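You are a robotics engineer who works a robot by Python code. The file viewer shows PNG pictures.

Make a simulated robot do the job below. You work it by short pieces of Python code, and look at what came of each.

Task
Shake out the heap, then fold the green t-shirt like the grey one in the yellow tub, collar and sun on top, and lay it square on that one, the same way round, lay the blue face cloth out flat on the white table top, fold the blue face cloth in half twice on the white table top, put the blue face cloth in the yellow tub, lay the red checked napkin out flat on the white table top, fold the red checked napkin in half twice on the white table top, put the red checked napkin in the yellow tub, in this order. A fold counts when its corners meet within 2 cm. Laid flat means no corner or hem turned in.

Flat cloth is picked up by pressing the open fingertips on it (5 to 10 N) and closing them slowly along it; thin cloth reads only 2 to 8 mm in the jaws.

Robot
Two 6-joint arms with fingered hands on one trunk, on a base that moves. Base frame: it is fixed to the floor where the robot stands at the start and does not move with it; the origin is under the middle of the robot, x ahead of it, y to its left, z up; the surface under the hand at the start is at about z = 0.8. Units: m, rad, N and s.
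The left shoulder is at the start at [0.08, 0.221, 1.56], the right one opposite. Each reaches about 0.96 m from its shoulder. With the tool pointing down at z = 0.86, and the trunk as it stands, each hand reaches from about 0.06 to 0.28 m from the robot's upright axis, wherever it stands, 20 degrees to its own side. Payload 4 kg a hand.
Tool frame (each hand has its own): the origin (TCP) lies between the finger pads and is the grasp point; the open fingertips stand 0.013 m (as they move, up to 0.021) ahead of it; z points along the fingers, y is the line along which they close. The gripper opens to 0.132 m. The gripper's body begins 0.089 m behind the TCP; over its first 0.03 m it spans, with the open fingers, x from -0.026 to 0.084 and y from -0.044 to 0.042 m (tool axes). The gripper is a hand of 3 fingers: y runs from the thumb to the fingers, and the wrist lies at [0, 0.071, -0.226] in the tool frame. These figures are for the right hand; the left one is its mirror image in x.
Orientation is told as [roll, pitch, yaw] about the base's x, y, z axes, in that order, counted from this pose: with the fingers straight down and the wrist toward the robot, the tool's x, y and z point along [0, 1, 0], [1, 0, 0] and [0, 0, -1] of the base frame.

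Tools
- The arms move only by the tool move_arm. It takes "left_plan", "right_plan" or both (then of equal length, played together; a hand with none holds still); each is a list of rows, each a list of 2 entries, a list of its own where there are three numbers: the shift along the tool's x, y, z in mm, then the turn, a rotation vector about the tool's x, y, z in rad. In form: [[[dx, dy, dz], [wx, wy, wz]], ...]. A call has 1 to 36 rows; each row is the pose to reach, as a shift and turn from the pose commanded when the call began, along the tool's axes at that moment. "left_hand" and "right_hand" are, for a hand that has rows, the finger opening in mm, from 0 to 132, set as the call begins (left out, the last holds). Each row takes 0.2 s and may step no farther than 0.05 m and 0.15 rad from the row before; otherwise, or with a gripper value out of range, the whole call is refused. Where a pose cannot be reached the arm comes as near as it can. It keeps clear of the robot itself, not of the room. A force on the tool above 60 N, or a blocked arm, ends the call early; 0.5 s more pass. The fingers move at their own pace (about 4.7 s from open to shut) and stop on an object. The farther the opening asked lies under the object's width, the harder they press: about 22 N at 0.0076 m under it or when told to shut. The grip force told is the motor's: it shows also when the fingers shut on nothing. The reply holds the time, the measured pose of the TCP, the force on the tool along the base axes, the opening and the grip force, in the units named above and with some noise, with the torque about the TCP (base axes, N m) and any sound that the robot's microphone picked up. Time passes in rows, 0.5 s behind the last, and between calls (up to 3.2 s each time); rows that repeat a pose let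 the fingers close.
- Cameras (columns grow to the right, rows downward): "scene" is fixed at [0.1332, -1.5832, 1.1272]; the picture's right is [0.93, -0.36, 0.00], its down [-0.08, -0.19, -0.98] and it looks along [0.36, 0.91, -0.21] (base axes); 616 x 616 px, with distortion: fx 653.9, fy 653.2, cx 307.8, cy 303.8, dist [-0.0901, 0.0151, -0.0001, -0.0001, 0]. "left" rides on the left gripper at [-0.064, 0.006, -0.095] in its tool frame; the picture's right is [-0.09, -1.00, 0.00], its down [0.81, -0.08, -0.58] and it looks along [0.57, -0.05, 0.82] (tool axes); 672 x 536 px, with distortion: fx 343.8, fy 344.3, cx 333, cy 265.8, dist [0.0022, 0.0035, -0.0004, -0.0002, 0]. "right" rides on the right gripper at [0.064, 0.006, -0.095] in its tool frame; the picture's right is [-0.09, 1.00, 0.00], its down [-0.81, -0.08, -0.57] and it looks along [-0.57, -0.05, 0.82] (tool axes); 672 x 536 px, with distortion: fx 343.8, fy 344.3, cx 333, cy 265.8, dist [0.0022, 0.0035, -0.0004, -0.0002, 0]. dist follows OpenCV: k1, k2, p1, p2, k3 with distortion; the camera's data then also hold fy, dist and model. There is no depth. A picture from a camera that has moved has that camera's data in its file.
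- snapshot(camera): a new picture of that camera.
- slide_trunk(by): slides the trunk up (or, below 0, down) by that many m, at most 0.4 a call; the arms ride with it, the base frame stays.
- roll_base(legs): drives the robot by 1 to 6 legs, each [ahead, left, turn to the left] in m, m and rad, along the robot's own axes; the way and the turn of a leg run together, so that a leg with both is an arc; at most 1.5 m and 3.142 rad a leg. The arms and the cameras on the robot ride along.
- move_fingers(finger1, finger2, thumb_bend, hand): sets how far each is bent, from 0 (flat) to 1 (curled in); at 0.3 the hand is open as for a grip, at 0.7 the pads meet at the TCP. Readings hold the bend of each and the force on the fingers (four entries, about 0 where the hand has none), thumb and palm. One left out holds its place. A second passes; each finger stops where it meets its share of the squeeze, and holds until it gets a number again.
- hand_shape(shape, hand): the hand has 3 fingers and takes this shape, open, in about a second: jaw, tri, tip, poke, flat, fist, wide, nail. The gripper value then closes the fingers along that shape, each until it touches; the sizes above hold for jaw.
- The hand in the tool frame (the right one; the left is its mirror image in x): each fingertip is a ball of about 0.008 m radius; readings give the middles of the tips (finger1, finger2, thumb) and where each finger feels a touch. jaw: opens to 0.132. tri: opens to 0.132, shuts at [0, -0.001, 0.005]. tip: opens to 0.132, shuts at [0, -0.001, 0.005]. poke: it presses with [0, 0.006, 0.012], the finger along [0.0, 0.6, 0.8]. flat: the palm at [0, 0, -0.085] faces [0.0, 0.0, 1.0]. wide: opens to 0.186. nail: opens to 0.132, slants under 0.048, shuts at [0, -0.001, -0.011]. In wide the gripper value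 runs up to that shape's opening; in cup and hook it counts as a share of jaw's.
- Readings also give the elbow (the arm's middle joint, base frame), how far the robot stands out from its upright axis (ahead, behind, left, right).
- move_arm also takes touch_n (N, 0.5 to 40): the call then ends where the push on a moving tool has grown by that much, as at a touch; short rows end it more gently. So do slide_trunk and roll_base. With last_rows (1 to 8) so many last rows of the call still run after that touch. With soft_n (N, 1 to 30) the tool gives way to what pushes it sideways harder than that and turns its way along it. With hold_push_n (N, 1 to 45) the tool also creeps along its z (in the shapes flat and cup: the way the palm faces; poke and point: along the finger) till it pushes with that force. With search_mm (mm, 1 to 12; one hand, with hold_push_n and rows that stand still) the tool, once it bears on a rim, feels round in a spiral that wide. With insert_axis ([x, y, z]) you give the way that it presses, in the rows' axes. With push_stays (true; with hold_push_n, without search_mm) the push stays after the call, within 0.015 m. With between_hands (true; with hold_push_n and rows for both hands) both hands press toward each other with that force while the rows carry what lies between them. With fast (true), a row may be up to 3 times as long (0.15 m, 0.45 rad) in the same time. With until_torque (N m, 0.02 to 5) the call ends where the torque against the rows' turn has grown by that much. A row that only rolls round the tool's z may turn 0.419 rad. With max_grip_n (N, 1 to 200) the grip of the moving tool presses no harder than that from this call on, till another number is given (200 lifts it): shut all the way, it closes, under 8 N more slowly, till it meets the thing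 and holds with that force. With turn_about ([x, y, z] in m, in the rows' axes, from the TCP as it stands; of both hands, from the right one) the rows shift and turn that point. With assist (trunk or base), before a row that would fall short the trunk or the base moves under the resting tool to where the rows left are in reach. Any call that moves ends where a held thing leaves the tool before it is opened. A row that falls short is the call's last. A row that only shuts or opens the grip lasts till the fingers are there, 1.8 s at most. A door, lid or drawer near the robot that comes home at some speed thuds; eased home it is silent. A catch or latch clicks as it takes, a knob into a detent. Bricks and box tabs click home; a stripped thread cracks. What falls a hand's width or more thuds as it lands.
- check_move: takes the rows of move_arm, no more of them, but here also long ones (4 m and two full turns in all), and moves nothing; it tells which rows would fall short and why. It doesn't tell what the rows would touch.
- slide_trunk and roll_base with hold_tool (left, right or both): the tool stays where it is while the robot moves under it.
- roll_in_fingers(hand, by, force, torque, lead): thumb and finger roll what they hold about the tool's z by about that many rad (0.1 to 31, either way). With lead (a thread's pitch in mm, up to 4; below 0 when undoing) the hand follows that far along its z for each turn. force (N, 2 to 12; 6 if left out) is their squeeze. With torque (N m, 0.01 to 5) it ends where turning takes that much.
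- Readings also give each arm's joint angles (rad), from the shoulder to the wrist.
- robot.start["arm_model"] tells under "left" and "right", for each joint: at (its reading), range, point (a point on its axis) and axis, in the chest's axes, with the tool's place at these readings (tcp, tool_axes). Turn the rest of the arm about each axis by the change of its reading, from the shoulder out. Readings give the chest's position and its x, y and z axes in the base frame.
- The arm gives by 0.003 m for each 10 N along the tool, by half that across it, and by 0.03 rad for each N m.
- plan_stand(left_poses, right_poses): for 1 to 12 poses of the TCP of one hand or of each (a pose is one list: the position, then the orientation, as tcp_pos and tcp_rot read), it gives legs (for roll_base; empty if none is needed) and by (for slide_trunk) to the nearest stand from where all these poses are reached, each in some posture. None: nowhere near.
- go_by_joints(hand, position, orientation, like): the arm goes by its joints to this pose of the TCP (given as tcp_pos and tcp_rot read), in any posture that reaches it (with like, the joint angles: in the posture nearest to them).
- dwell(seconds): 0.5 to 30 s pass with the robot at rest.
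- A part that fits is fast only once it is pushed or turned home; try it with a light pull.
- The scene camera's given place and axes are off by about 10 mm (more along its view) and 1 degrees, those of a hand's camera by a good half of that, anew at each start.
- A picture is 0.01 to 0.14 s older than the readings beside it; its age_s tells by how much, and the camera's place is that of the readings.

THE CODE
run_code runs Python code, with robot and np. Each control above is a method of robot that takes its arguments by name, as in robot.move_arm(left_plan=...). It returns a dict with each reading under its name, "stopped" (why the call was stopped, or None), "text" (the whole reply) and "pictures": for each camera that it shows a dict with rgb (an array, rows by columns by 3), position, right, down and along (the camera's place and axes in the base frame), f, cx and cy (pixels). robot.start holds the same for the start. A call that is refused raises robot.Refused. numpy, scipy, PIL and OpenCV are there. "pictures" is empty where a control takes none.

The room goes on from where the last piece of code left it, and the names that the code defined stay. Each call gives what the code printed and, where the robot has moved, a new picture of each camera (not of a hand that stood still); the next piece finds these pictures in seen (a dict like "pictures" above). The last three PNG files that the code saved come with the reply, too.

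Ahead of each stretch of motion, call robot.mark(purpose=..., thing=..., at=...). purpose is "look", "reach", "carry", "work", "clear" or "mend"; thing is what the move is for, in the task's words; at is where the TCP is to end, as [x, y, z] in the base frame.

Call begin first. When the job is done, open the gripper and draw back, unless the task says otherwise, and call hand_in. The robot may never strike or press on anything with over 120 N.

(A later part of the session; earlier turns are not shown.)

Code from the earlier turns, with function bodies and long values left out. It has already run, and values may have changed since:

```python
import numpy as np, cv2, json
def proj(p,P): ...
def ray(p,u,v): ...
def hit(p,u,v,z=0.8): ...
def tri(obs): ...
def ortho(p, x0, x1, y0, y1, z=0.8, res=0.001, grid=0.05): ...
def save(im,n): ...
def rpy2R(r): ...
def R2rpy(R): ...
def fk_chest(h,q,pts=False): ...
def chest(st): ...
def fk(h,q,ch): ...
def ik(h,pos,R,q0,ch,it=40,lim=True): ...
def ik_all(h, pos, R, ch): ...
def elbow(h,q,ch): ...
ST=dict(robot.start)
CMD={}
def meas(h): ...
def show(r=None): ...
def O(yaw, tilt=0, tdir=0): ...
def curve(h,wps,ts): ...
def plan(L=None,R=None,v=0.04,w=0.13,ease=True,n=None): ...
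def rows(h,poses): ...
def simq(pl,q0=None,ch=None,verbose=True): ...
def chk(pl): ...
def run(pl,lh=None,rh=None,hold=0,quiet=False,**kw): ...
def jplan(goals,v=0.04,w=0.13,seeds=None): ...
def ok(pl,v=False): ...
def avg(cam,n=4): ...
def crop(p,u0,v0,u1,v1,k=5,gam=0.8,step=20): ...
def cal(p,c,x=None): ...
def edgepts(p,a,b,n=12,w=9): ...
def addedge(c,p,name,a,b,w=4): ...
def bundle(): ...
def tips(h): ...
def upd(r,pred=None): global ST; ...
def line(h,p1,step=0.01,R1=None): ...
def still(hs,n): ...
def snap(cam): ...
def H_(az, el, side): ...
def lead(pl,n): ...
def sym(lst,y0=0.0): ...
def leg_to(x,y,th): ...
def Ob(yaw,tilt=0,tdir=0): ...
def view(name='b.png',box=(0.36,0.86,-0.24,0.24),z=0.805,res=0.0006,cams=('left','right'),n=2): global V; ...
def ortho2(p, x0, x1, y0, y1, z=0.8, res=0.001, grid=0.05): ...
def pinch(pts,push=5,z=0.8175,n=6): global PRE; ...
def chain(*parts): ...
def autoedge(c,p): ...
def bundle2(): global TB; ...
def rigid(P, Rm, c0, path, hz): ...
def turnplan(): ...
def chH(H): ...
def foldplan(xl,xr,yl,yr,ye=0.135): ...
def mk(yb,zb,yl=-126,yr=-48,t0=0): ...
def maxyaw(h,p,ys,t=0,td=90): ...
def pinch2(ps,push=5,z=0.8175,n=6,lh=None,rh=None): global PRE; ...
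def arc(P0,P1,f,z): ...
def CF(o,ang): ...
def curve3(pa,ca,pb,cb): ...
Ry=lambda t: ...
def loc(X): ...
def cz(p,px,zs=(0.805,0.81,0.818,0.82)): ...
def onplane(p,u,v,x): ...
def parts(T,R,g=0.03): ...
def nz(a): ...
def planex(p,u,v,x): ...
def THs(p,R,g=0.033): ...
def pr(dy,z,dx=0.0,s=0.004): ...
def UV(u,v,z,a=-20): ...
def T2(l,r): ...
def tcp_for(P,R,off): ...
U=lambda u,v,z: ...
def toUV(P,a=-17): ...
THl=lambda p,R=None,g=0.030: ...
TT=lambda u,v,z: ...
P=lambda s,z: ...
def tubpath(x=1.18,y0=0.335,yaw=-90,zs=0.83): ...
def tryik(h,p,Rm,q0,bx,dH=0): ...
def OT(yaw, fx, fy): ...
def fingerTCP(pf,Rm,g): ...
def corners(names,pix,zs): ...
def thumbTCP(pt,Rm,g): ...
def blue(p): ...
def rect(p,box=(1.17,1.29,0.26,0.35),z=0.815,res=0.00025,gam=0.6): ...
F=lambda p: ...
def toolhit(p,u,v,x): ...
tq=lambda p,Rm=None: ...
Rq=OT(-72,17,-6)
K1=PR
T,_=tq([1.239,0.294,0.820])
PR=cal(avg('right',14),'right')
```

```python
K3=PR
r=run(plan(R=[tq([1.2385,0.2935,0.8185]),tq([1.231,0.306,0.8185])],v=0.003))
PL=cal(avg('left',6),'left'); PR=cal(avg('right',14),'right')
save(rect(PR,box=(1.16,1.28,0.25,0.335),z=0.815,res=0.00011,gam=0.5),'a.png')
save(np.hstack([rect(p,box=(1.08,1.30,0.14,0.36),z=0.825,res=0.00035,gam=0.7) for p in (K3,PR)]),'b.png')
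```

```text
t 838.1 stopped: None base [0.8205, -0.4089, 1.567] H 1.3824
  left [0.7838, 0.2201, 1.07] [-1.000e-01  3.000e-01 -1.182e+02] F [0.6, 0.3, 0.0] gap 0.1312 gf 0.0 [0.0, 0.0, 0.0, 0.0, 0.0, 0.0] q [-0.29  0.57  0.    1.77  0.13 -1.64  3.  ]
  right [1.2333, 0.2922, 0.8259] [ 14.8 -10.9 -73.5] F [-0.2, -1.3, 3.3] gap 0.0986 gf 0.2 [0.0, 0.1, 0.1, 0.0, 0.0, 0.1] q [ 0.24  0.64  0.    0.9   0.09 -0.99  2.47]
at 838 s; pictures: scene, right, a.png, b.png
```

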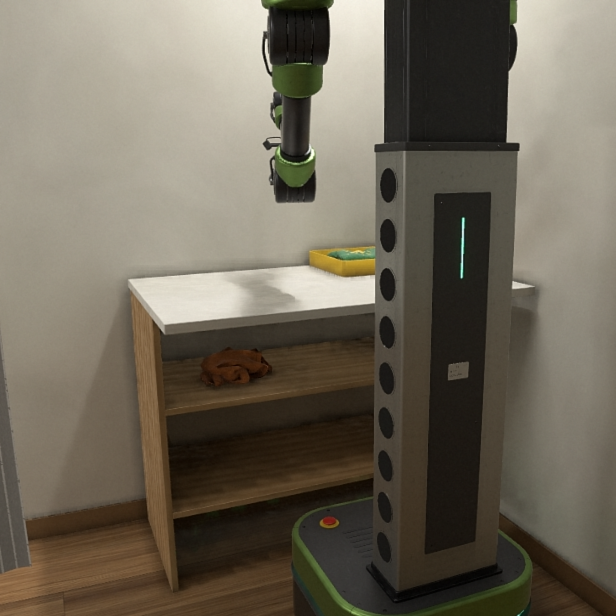

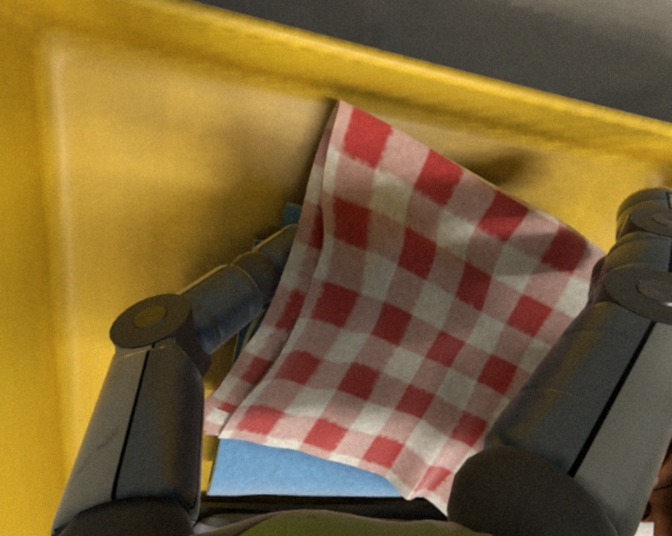

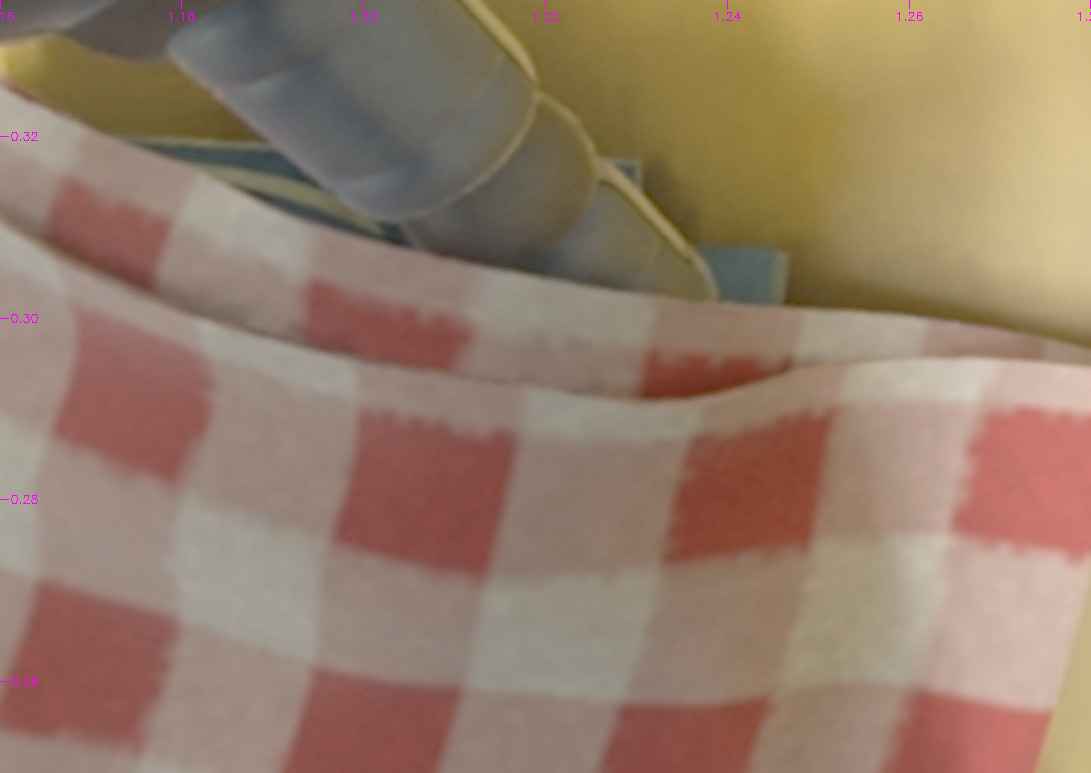

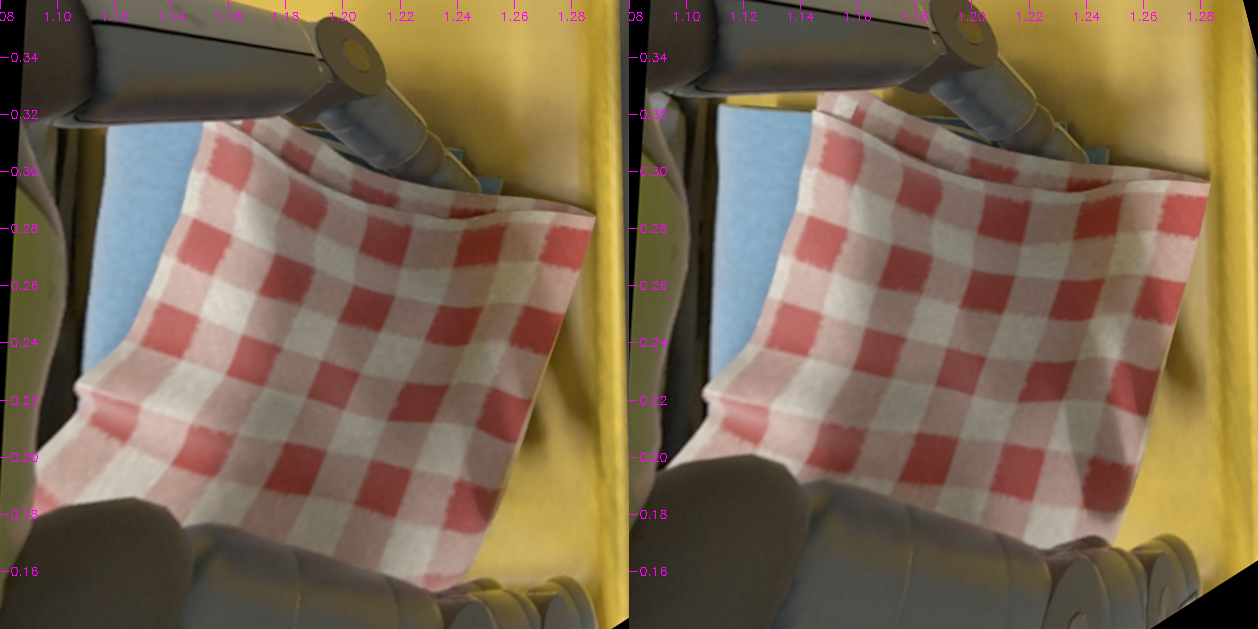

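```python
K4=PR
r=run(plan(R=[tq([1.230,0.3055,0.835]),tq([1.228,0.303,0.857])],v=0.006))
PL=cal(avg('left',6),'left'); PR=cal(avg('right',14),'right')
save(rect(PR,box=(1.16,1.28,0.25,0.335),z=0.815,res=0.00011,gam=0.5),'a.png')
save(crop(PL,440,310,560,420,8,0.7),'l.png')
```

```text
t 840.3 stopped: None base [0.8205, -0.4089, 1.567] H 1.3824
  left [0.7839, 0.2203, 1.0698] [-1.000e-01  2.000e-01 -1.182e+02] F [0.4, 0.1, -0.1] gap 0.1312 gf 0.0 [0.0, 0.1, 0.0, 0.1, 0.0, 0.0] q [-0.29  0.57  0.    1.77  0.13 -1.64  3.  ]
  right [1.2312, 0.2911, 0.8629] [ 14.7 -10.8 -73.5] F [-0.7, -0.7, 0.6] gap 0.1004 gf 0.1 [0.0, 0.0, 0.0, 0.0, 0.0, 0.0] q [ 0.24  0.62  0.    1.04  0.09 -1.11  2.49]
at 840 s; pictures: scene, right, a.png, l.png
```

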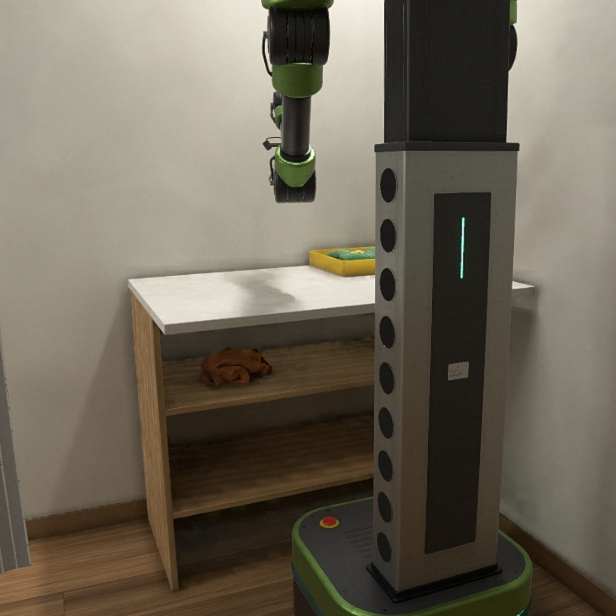

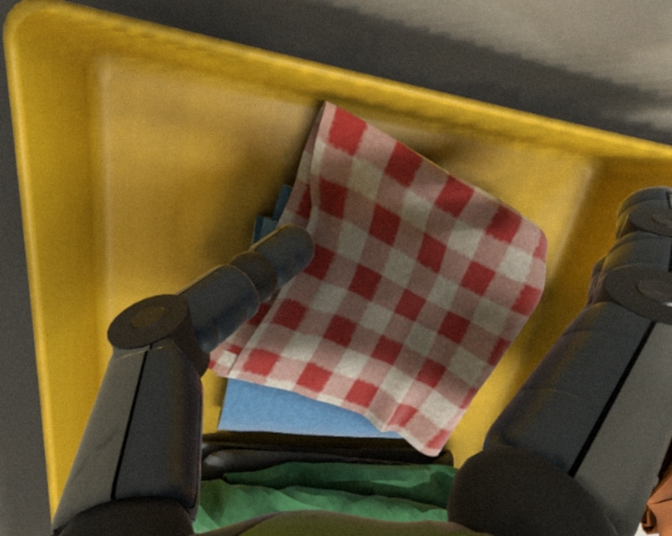

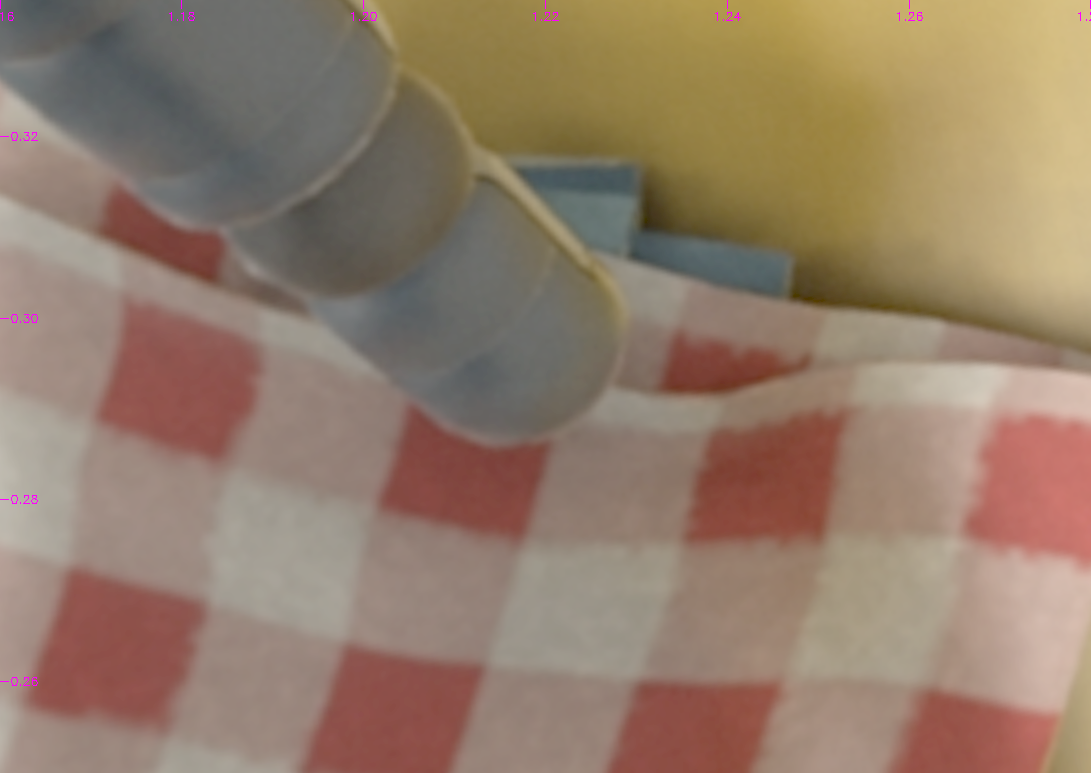

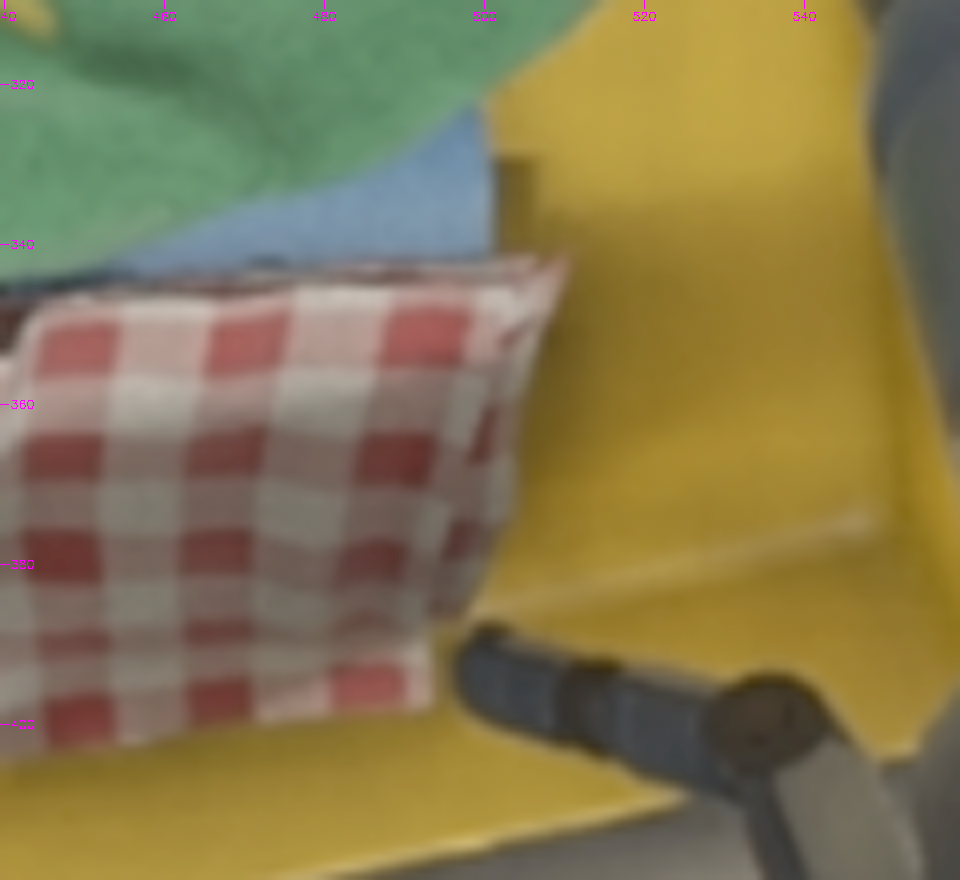

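```python
K5=PR
r=robot.move_fingers(finger1=0.61,finger2=0.02,thumb_bend=0.68,hand='right'); upd(r)
tips=np.array(r['right_fingertips']);print(tips,r['right_bend'])
for yaw,fx,fy in [(-65,14,-2),(-65,14,-5),(-65,16,-6)]:
    Rp=OT(yaw,fx,fy);T=np.array([1.215,0.3195,0.8175])-Rp@tips[2]
    print((yaw,fx,fy),{n:(T+Rp@np.array(v)).round(4).tolist() for n,v in [('f1',tips[0]),('f1end',[0.012,0.007,0.0045]),('f2',tips[1]),('knuck',[0,-0.04,-0.046]),('body2',[0.028,-0.046,-0.138]),('cam',[0.084,0.006,-0.10])]})
```

```text
[[ 0.012   0.0438  0.0094]
 [-0.0121  0.1026 -0.0116]
 [-0.0002 -0.0119  0.0037]] [0.47, 0.02, 0.68]
(-65, 14, -2) {'f1': [1.2498, 0.2742, 0.8219], 'f1end': [1.2336, 0.3076, 0.8217], 'f2': [1.2473, 0.2115, 0.8452], 'knuck': [1.1917, 0.3467, 0.862], 'body2': [1.1917, 0.3672, 0.9561], 'cam': [1.2714, 0.3428, 0.9377]}
(-65, 14, -5) {'f1': [1.2495, 0.2742, 0.8243], 'f1end': [1.2335, 0.3077, 0.8224], 'f2': [1.2466, 0.2128, 0.8508], 'knuck': [1.1919, 0.3491, 0.8605], 'body2': [1.192, 0.3745, 0.9535], 'cam': [1.2715, 0.3486, 0.9363]}
(-65, 16, -6) {'f1': [1.2492, 0.2743, 0.8262], 'f1end': [1.2334, 0.3078, 0.8232], 'f2': [1.2454, 0.2134, 0.8537], 'knuck': [1.1905, 0.3499, 0.8592], 'body2': [1.1874, 0.3769, 0.9516], 'cam': [1.2674, 0.3507, 0.9377]}
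at 842 s; pictures: scene, right
```

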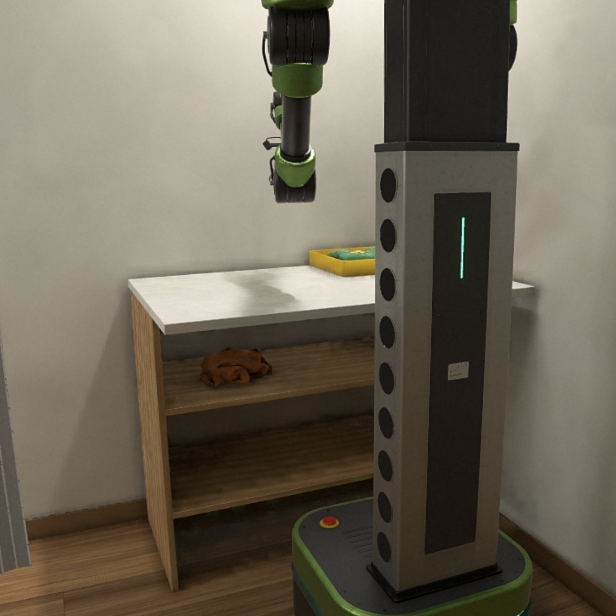

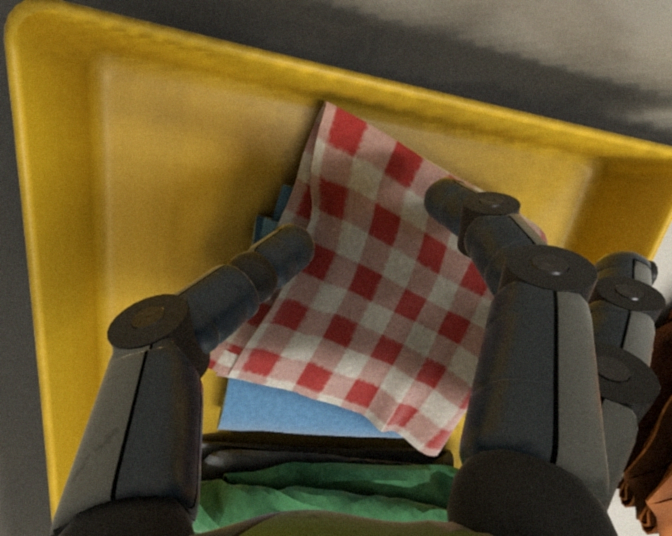

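```python
r=robot.snapshot(camera='right');print([k for k in r.keys()][:40]);print(r.get('text','')[:600])
p=r['pictures']['right'] if 'pictures' in r else r
save(p['rgb'],'a.png')
```

```text
['stopped', 'text', 'taken', 'pictures']
taken
at 842 s; pictures: a.png
```

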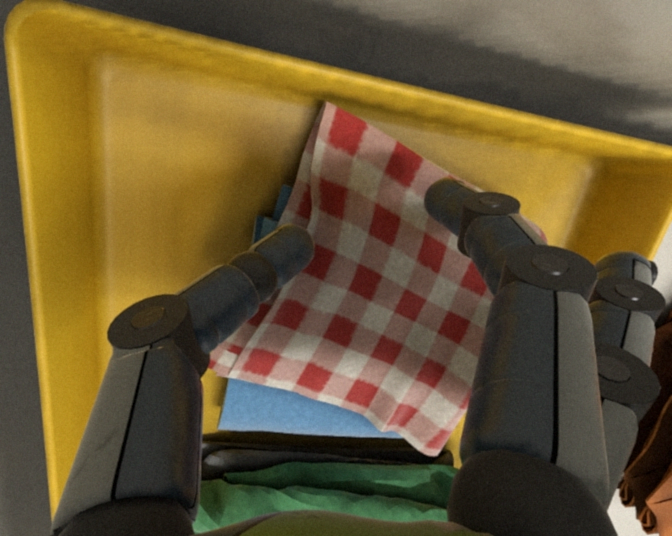

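```python
TH=tips[2].copy(); Rq=OT(-65,14,-2)
robot.mark(purpose="mend",thing="blue face cloth",at=[float(x) for x in tq([1.215,0.3195,0.8175])[0]])
r=run(plan(R=[tq([1.220,0.314,0.857]),tq([1.215,0.3195,0.846])],v=0.007))
tips=np.array(r['right_fingertips']);print(tips,r['right_bend'])
print([(CMD['right'][0]+Rq@t).round(4) for t in tips])
PL=cal(avg('left',6),'left'); PR=cal(avg('right',14),'right')
save(rect(PR,box=(1.16,1.28,0.25,0.335),z=0.815,res=0.00011,gam=0.5),'a.png')
```

```text
t 843.4 stopped: None base [0.8205, -0.4089, 1.567] H 1.3824
  left [0.784, 0.2203, 1.0698] [-1.000e-01  2.000e-01 -1.182e+02] F [0.5, 0.2, -0.2] gap 0.1312 gf 0.0 [0.1, 0.0, 0.0, 0.1, 0.1, 0.1] q [-0.29  0.57  0.    1.77  0.13 -1.64  3.  ]
  right [1.2188, 0.3093, 0.8521] [ 11.6  -7.5 -65.8] F [0.1, -1.3, 1.2] gap 0.0221 gf 0.0 [0.0, 0.0, 0.0, 0.0, 0.0, 0.0] q [ 0.25  0.65  0.    0.96  0.25 -1.06  2.32]
[[ 0.0121  0.0224  0.0048]
 [-0.0121  0.1026 -0.0116]
 [-0.0002 -0.0119  0.0037]] [0.61, 0.02, 0.68]
[array([1.2397, 0.294 , 0.8529]), array([1.247 , 0.2118, 0.8746]), array([1.2147, 0.3198, 0.8469])]
at 843 s; pictures: scene, right, a.png
```

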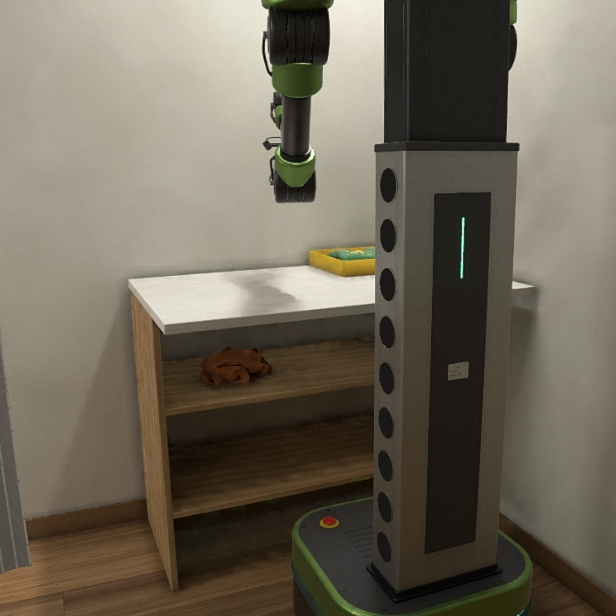

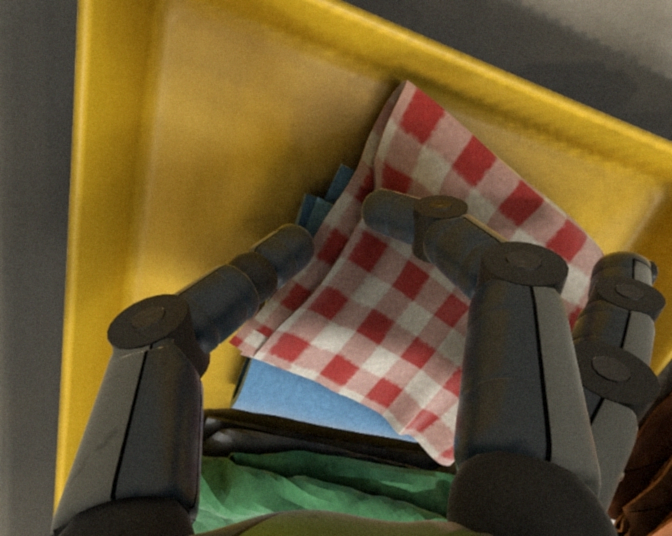

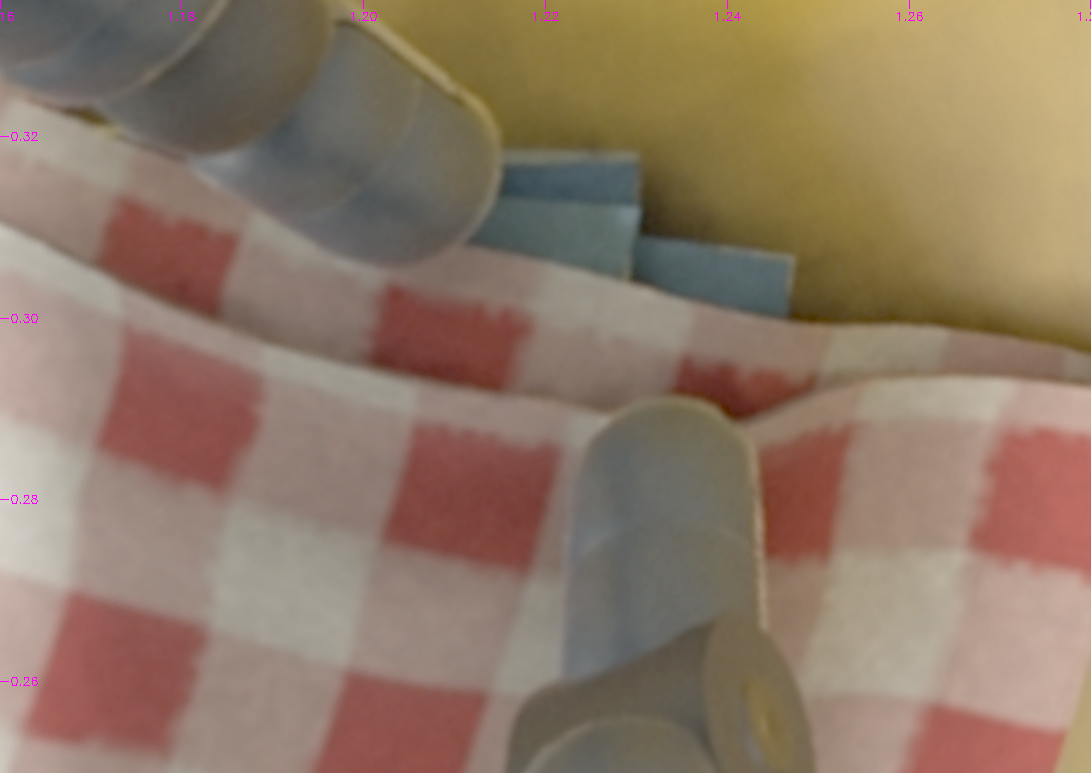

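```python
Rq=OT(-65,6,-4); K6=PR
T,_=tq([1.2155,0.3195,0.8175])
print({n:(T+Rq@np.array(v)).round(4).tolist() for n,v in [('f1',tips[0]),('f2',tips[1]),('body2',[0.028,-0.046,-0.138]),('cam',[0.084,0.006,-0.10])]})
r=run(plan(R=[tq([1.2155,0.3195,0.832]),tq([1.2155,0.3195,0.8175])],v=0.005,w=0.04),hold=1)
print(r['right_finger forces'],r['right_fingertips'])
PL=cal(avg('left',6),'left'); PR=cal(avg('right',14),'right')
save(rect(PR,box=(1.16,1.28,0.25,0.335),z=0.815,res=0.00011,gam=0.5),'a.png')
```

```text
{'f1': [1.241, 0.2937, 0.8209], 'f2': [1.2509, 0.2122, 0.8442], 'body2': [1.2119, 0.3721, 0.9563], 'cam': [1.2882, 0.3463, 0.9278]}
t 845.4 stopped: None base [0.8205, -0.4089, 1.567] H 1.3825
  left [0.7838, 0.2199, 1.0699] [-1.000e-01  3.000e-01 -1.182e+02] F [0.4, 0.3, -0.2] gap 0.1312 gf 0.1 [0.1, 0.1, 0.1, 0.0, 0.1, 0.0] q [-0.29  0.57  0.    1.77  0.13 -1.64  3.  ]
  right [1.2204, 0.3087, 0.824] [  4.   -6.5 -65.2] F [0.9, -0.8, 6.0] gap 0.022 gf 0.0 [0.1, 0.1, 0.0, 0.0, 0.1, 0.0] q [ 0.3   0.74  0.    0.72  0.4  -1.    2.25]
[0.1, 0.1, 0.0, 0.0, 0.1, 0.0] [[0.0121, 0.0224, 0.0048], [-0.0121, 0.1026, -0.0116], [-0.0002, -0.0119, 0.0037]]
at 846 s; pictures: scene, right, a.png
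```

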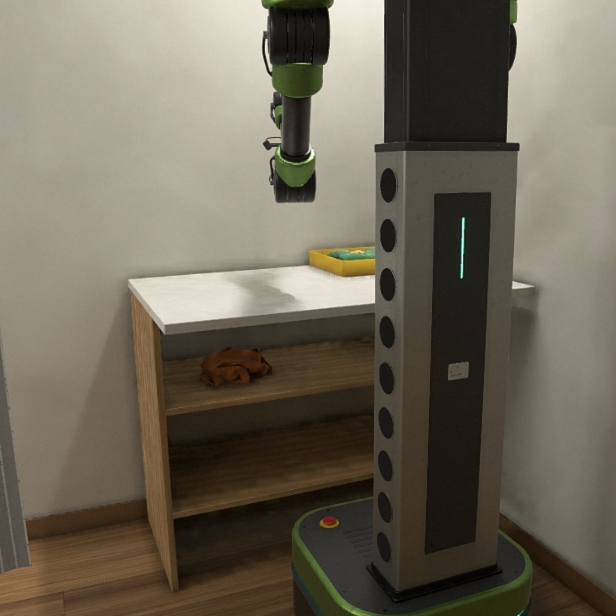

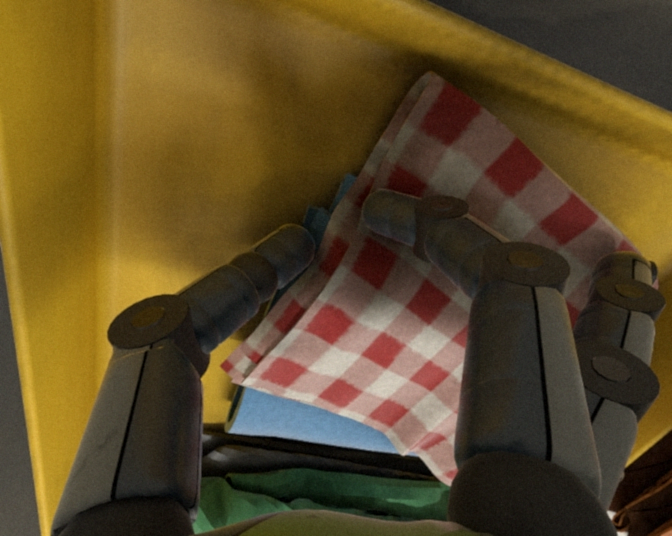

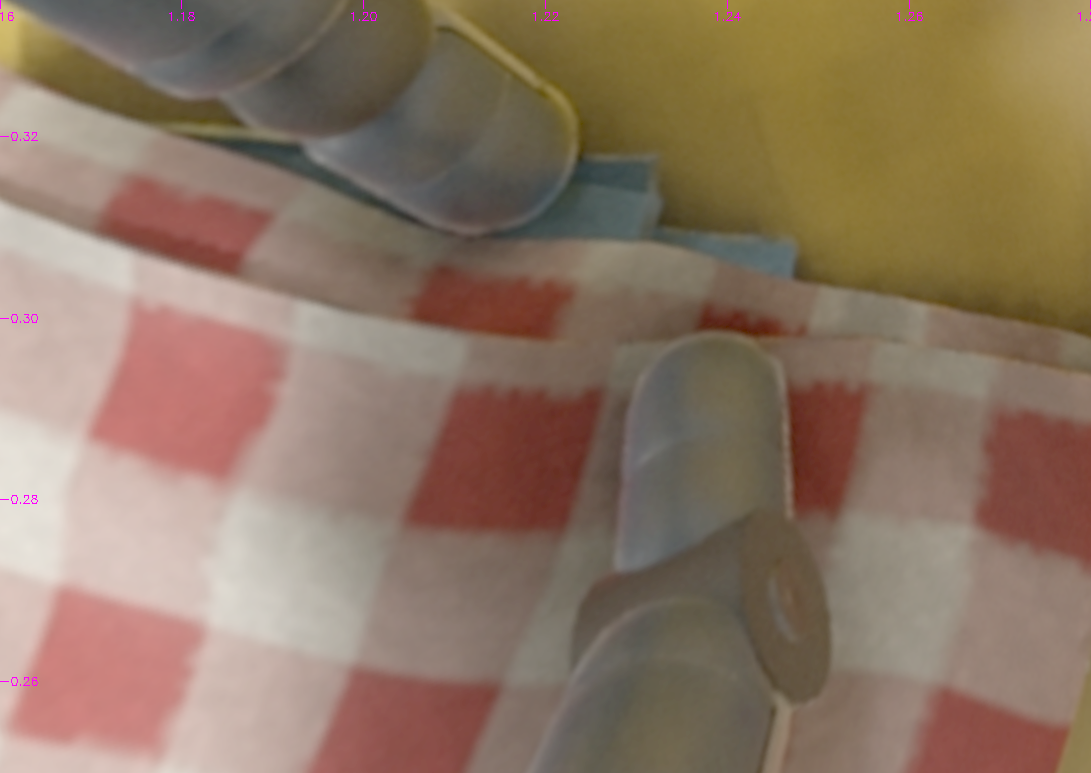

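```python
K7=PR;print(ST['right_torque'])
r=robot.move_fingers(finger1=0.705,hand='right'); upd(r); show()
print(r['right_fingertips'],r['right_bend'],r['right_torque'])
PL=cal(avg('left',6),'left'); PR=cal(avg('right',14),'right')
save(rect(PR,box=(1.16,1.28,0.25,0.335),z=0.815,res=0.00011,gam=0.5),'a.png')
save(np.hstack([rect(p,box=(1.08,1.30,0.14,0.36),z=0.825,res=0.00035,gam=0.7) for p in (K7,PR)]),'b.png')
```

```text
[0.04, -0.02, 0.01]
t 846.9 stopped: None base [0.8205, -0.4089, 1.567] H 1.3824
  left [0.7839, 0.2201, 1.0701] [-1.000e-01  3.000e-01 -1.182e+02] F [0.4, 0.2, 0.0] gap 0.1312 gf 0.0 [0.1, 0.0, 0.0, 0.0, 0.1, 0.0] q [-0.29  0.57  0.    1.77  0.13 -1.64  3.  ]
  right [1.2206, 0.3089, 0.8232] [  4.   -6.4 -65.2] F [0.3, -0.1, 4.1] gap 0.0095 gf 0.1 [0.0, 0.0, 0.0, 0.0, 0.0, 0.0] q [ 0.3   0.74  0.    0.72  0.4  -1.    2.25]
[[0.0115, 0.0084, 0.0056], [-0.0121, 0.1026, -0.0116], [-0.0002, -0.0119, 0.0037]] [0.69, 0.02, 0.68] [-0.01, -0.08, -0.02]
at 848 s; pictures: scene, right, a.png, b.png
```

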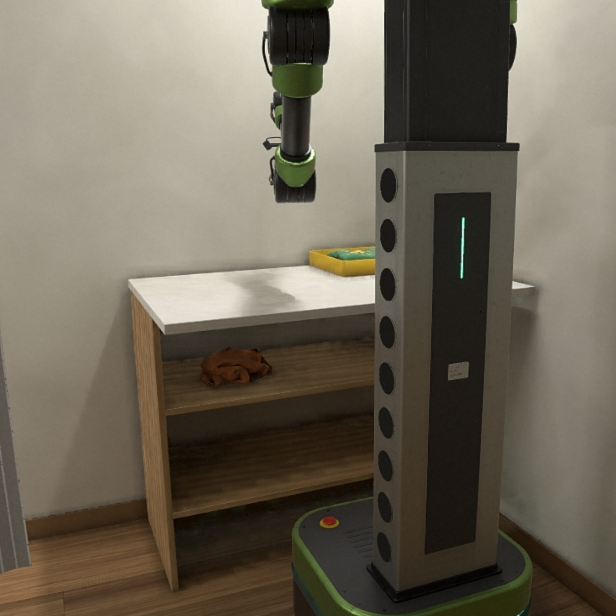

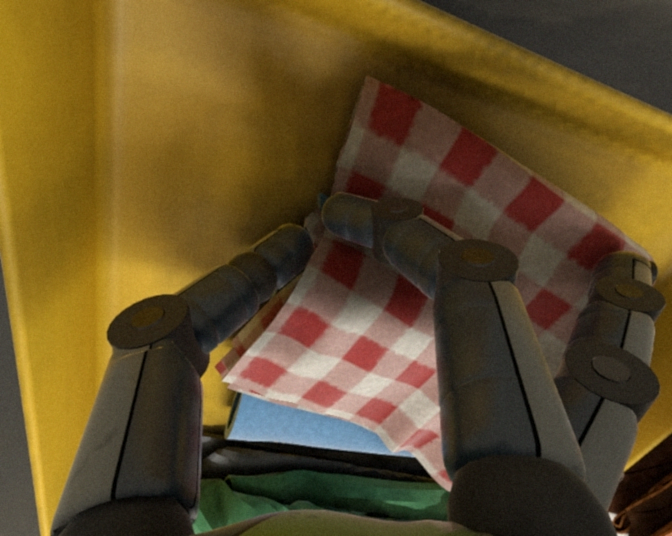

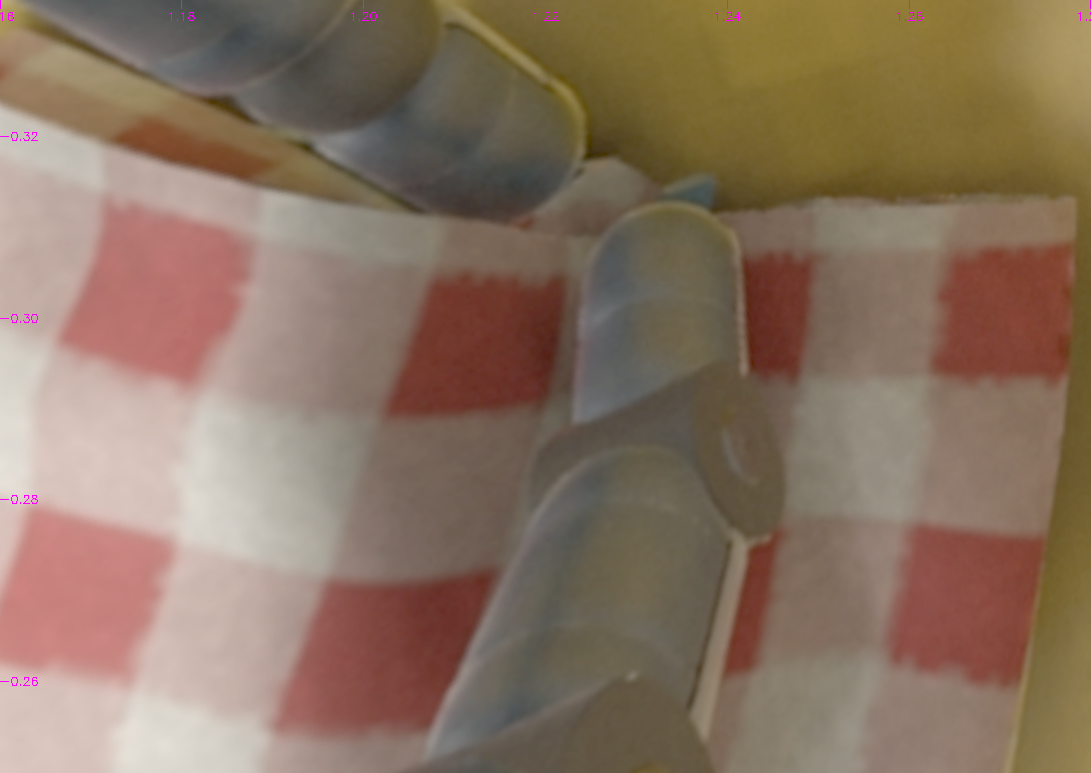

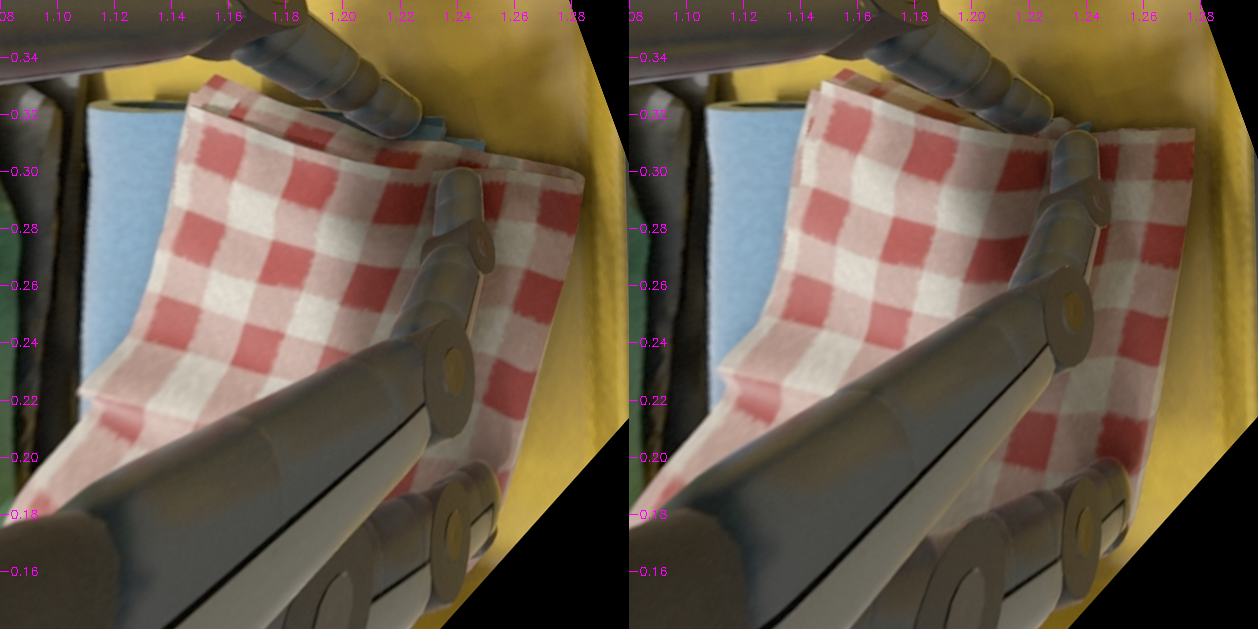

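```python
K8=PR
robot.mark(purpose="clear",thing="blue face cloth",at=[float(x) for x in tq([1.195,0.326,0.866])[0]])
r=run(plan(R=[tq([1.2155,0.321,0.832]),tq([1.210,0.325,0.852],OT(-63,8,-2)),tq([1.195,0.326,0.866],OT(-58,10,0))],v=0.010))
PL=cal(avg('left',8),'left'); PR=cal(avg('right',16),'right')
save(rect(PR,box=(1.13,1.28,0.25,0.35),z=0.815,res=0.00013,gam=0.5),'a.png')
save(crop(PL,440,310,560,420,8,0.7),'l.png')
```

```text
t 849.5 stopped: stopped in row 6 (right hand): the held thing left the tool; the commanded pose is now the measured one base [0.8205, -0.4089, 1.567] H 1.3824
  left [0.784, 0.2203, 1.0698] [-1.000e-01  2.000e-01 -1.182e+02] F [0.4, 0.1, -0.2] gap 0.1312 gf 0.1 [0.1, 0.0, 0.0, 0.0, 0.1, 0.0] q [-0.29  0.57  0.    1.77  0.13 -1.64  3.  ]
  right [1.211, 0.3149, 0.8607] [  6.7  -5.2 -61.6] F [-0.3, -0.4, 0.5] gap 0.0085 gf 0.1 [0.0, 0.1, 0.1, 0.0, 0.0, 0.0] q [ 0.27  0.69  0.    0.93  0.38 -1.12  2.24]
at 849 s; pictures: scene, right, a.png, l.png
```

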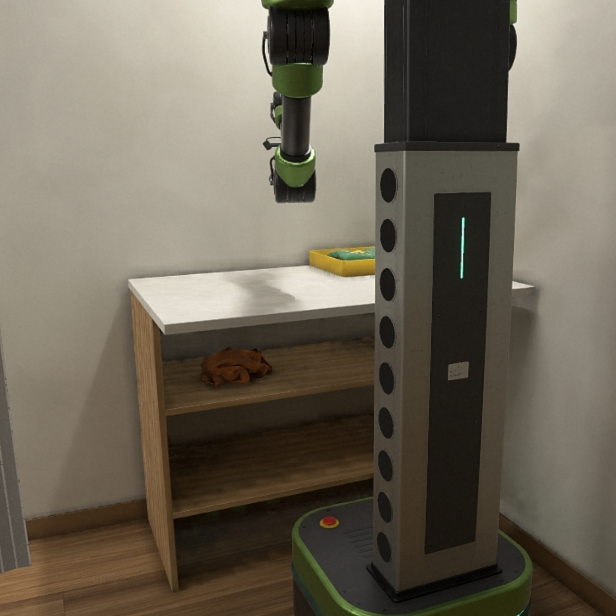

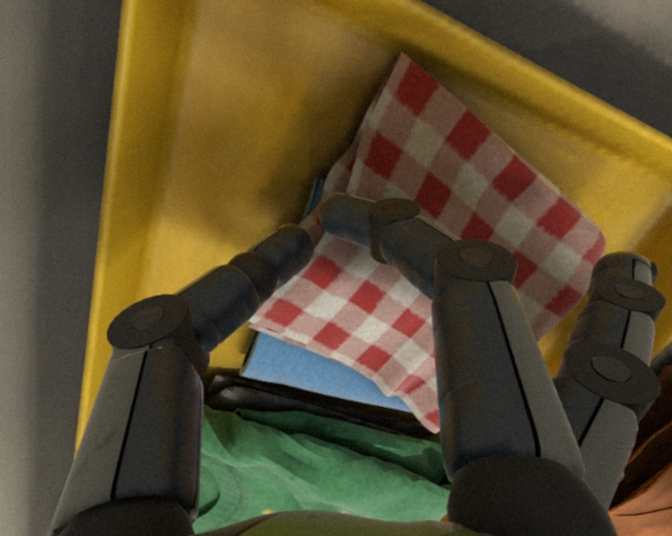

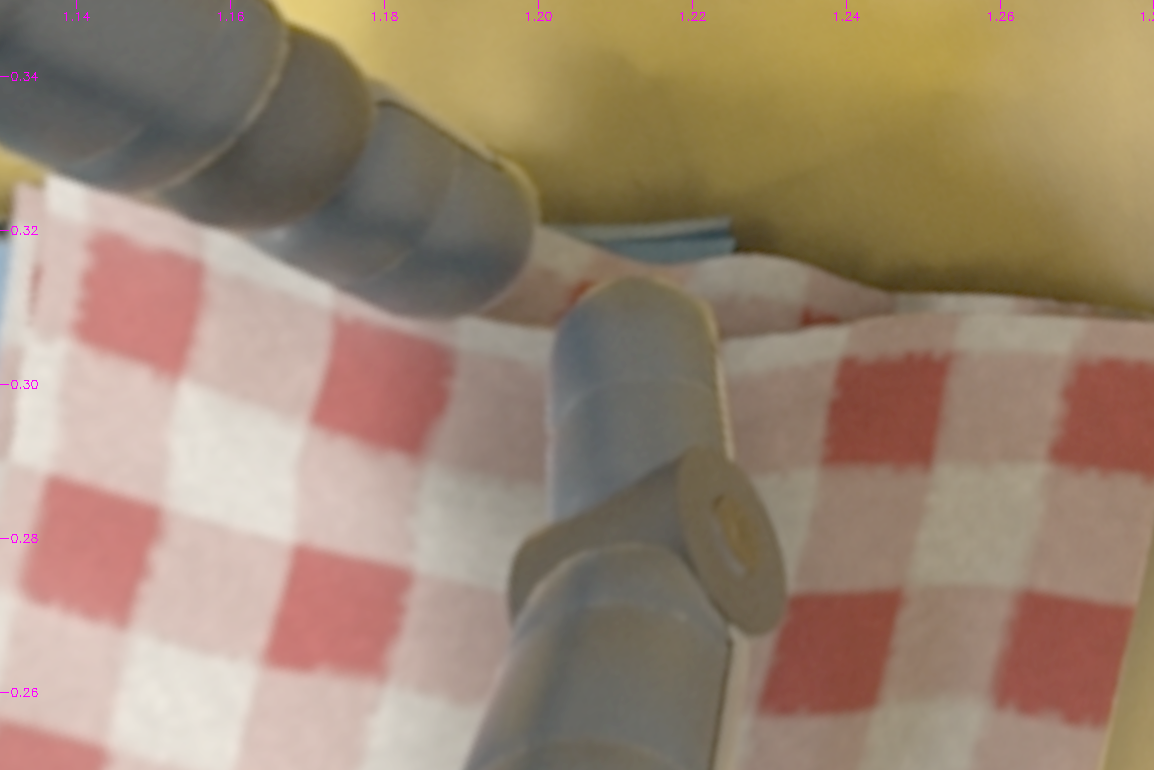

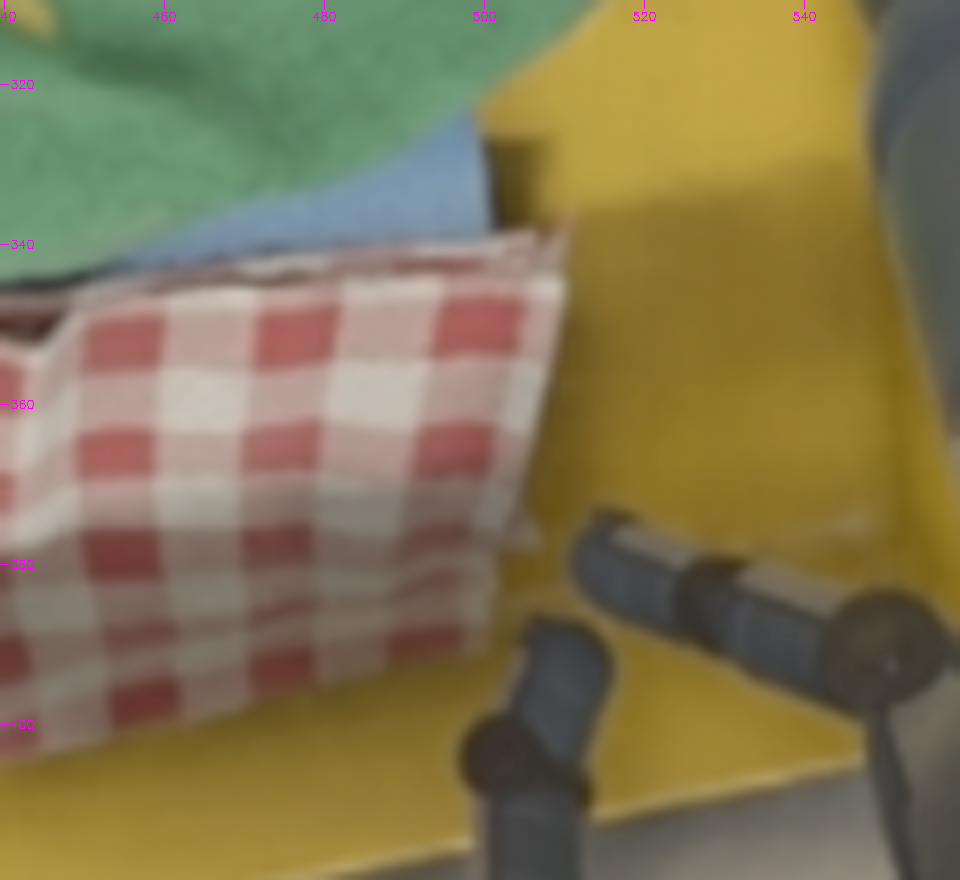

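```python
K9=PR
Rl=OT(-35,8,-5); Tl=np.array([1.200,0.298,0.884])
print(parts(Tl,Rl,0.132))
pl=plan(R=[(CMD['right'][0]+[-0.003,-0.008,0.015],OT(-50,8,-3)),(Tl,Rl)],n=12)
if ok(pl,True):
    robot.mark(purpose="look",thing="blue face cloth",at=[float(x) for x in Tl])
    r=run(pl,rh=132,hold=4)
    PL=cal(avg('left',12),'left'); PR=cal(avg('right',20),'right')
    save(rect(PR,box=(1.13,1.28,0.27,0.35),z=0.815,res=0.00012,gam=0.5),'a.png')
    save(crop(PL,480,325,525,370,20,0.7,5),'l.png')
```

```text
{'thumb': array([1.14 , 0.34 , 0.868]), 'f1': array([1.267, 0.265, 0.891]), 'f2': array([1.254, 0.246, 0.891]), 'tknuck': array([1.121, 0.353, 0.917]), 'cam': array([1.239, 0.372, 0.984]), 'wrist': array([1.226, 0.277, 1.119])}
right 12 rows err 0.0002 0.001 elbow z 1.12 jump 0.04 qmin [ 0.27  0.71  0.    0.8   0.39 -1.42  1.86] qmax [ 0.29  0.79  0.    0.89  0.51 -1.11  2.22]
t 852.8 stopped: None base [0.8205, -0.4089, 1.567] H 1.3824
  left [0.784, 0.2204, 1.0698] [-1.000e-01  2.000e-01 -1.182e+02] F [0.3, 0.1, -0.2] gap 0.1312 gf 0.0 [0.0, 0.1, 0.0, 0.0, 0.1, 0.0] q [-0.29  0.57  0.    1.77  0.13 -1.64  3.  ]
  right [1.1998, 0.2981, 0.8835] [  0.5  -9.2 -35.1] F [-0.5, -0.6, 1.5] gap 0.1319 gf 0.0 [0.1, 0.1, 0.0, 0.0, 0.0, 0.0] q [ 0.29  0.77  0.    0.86  0.51 -1.44  1.87]
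at 853 s; pictures: scene, right, a.png, l.png
```

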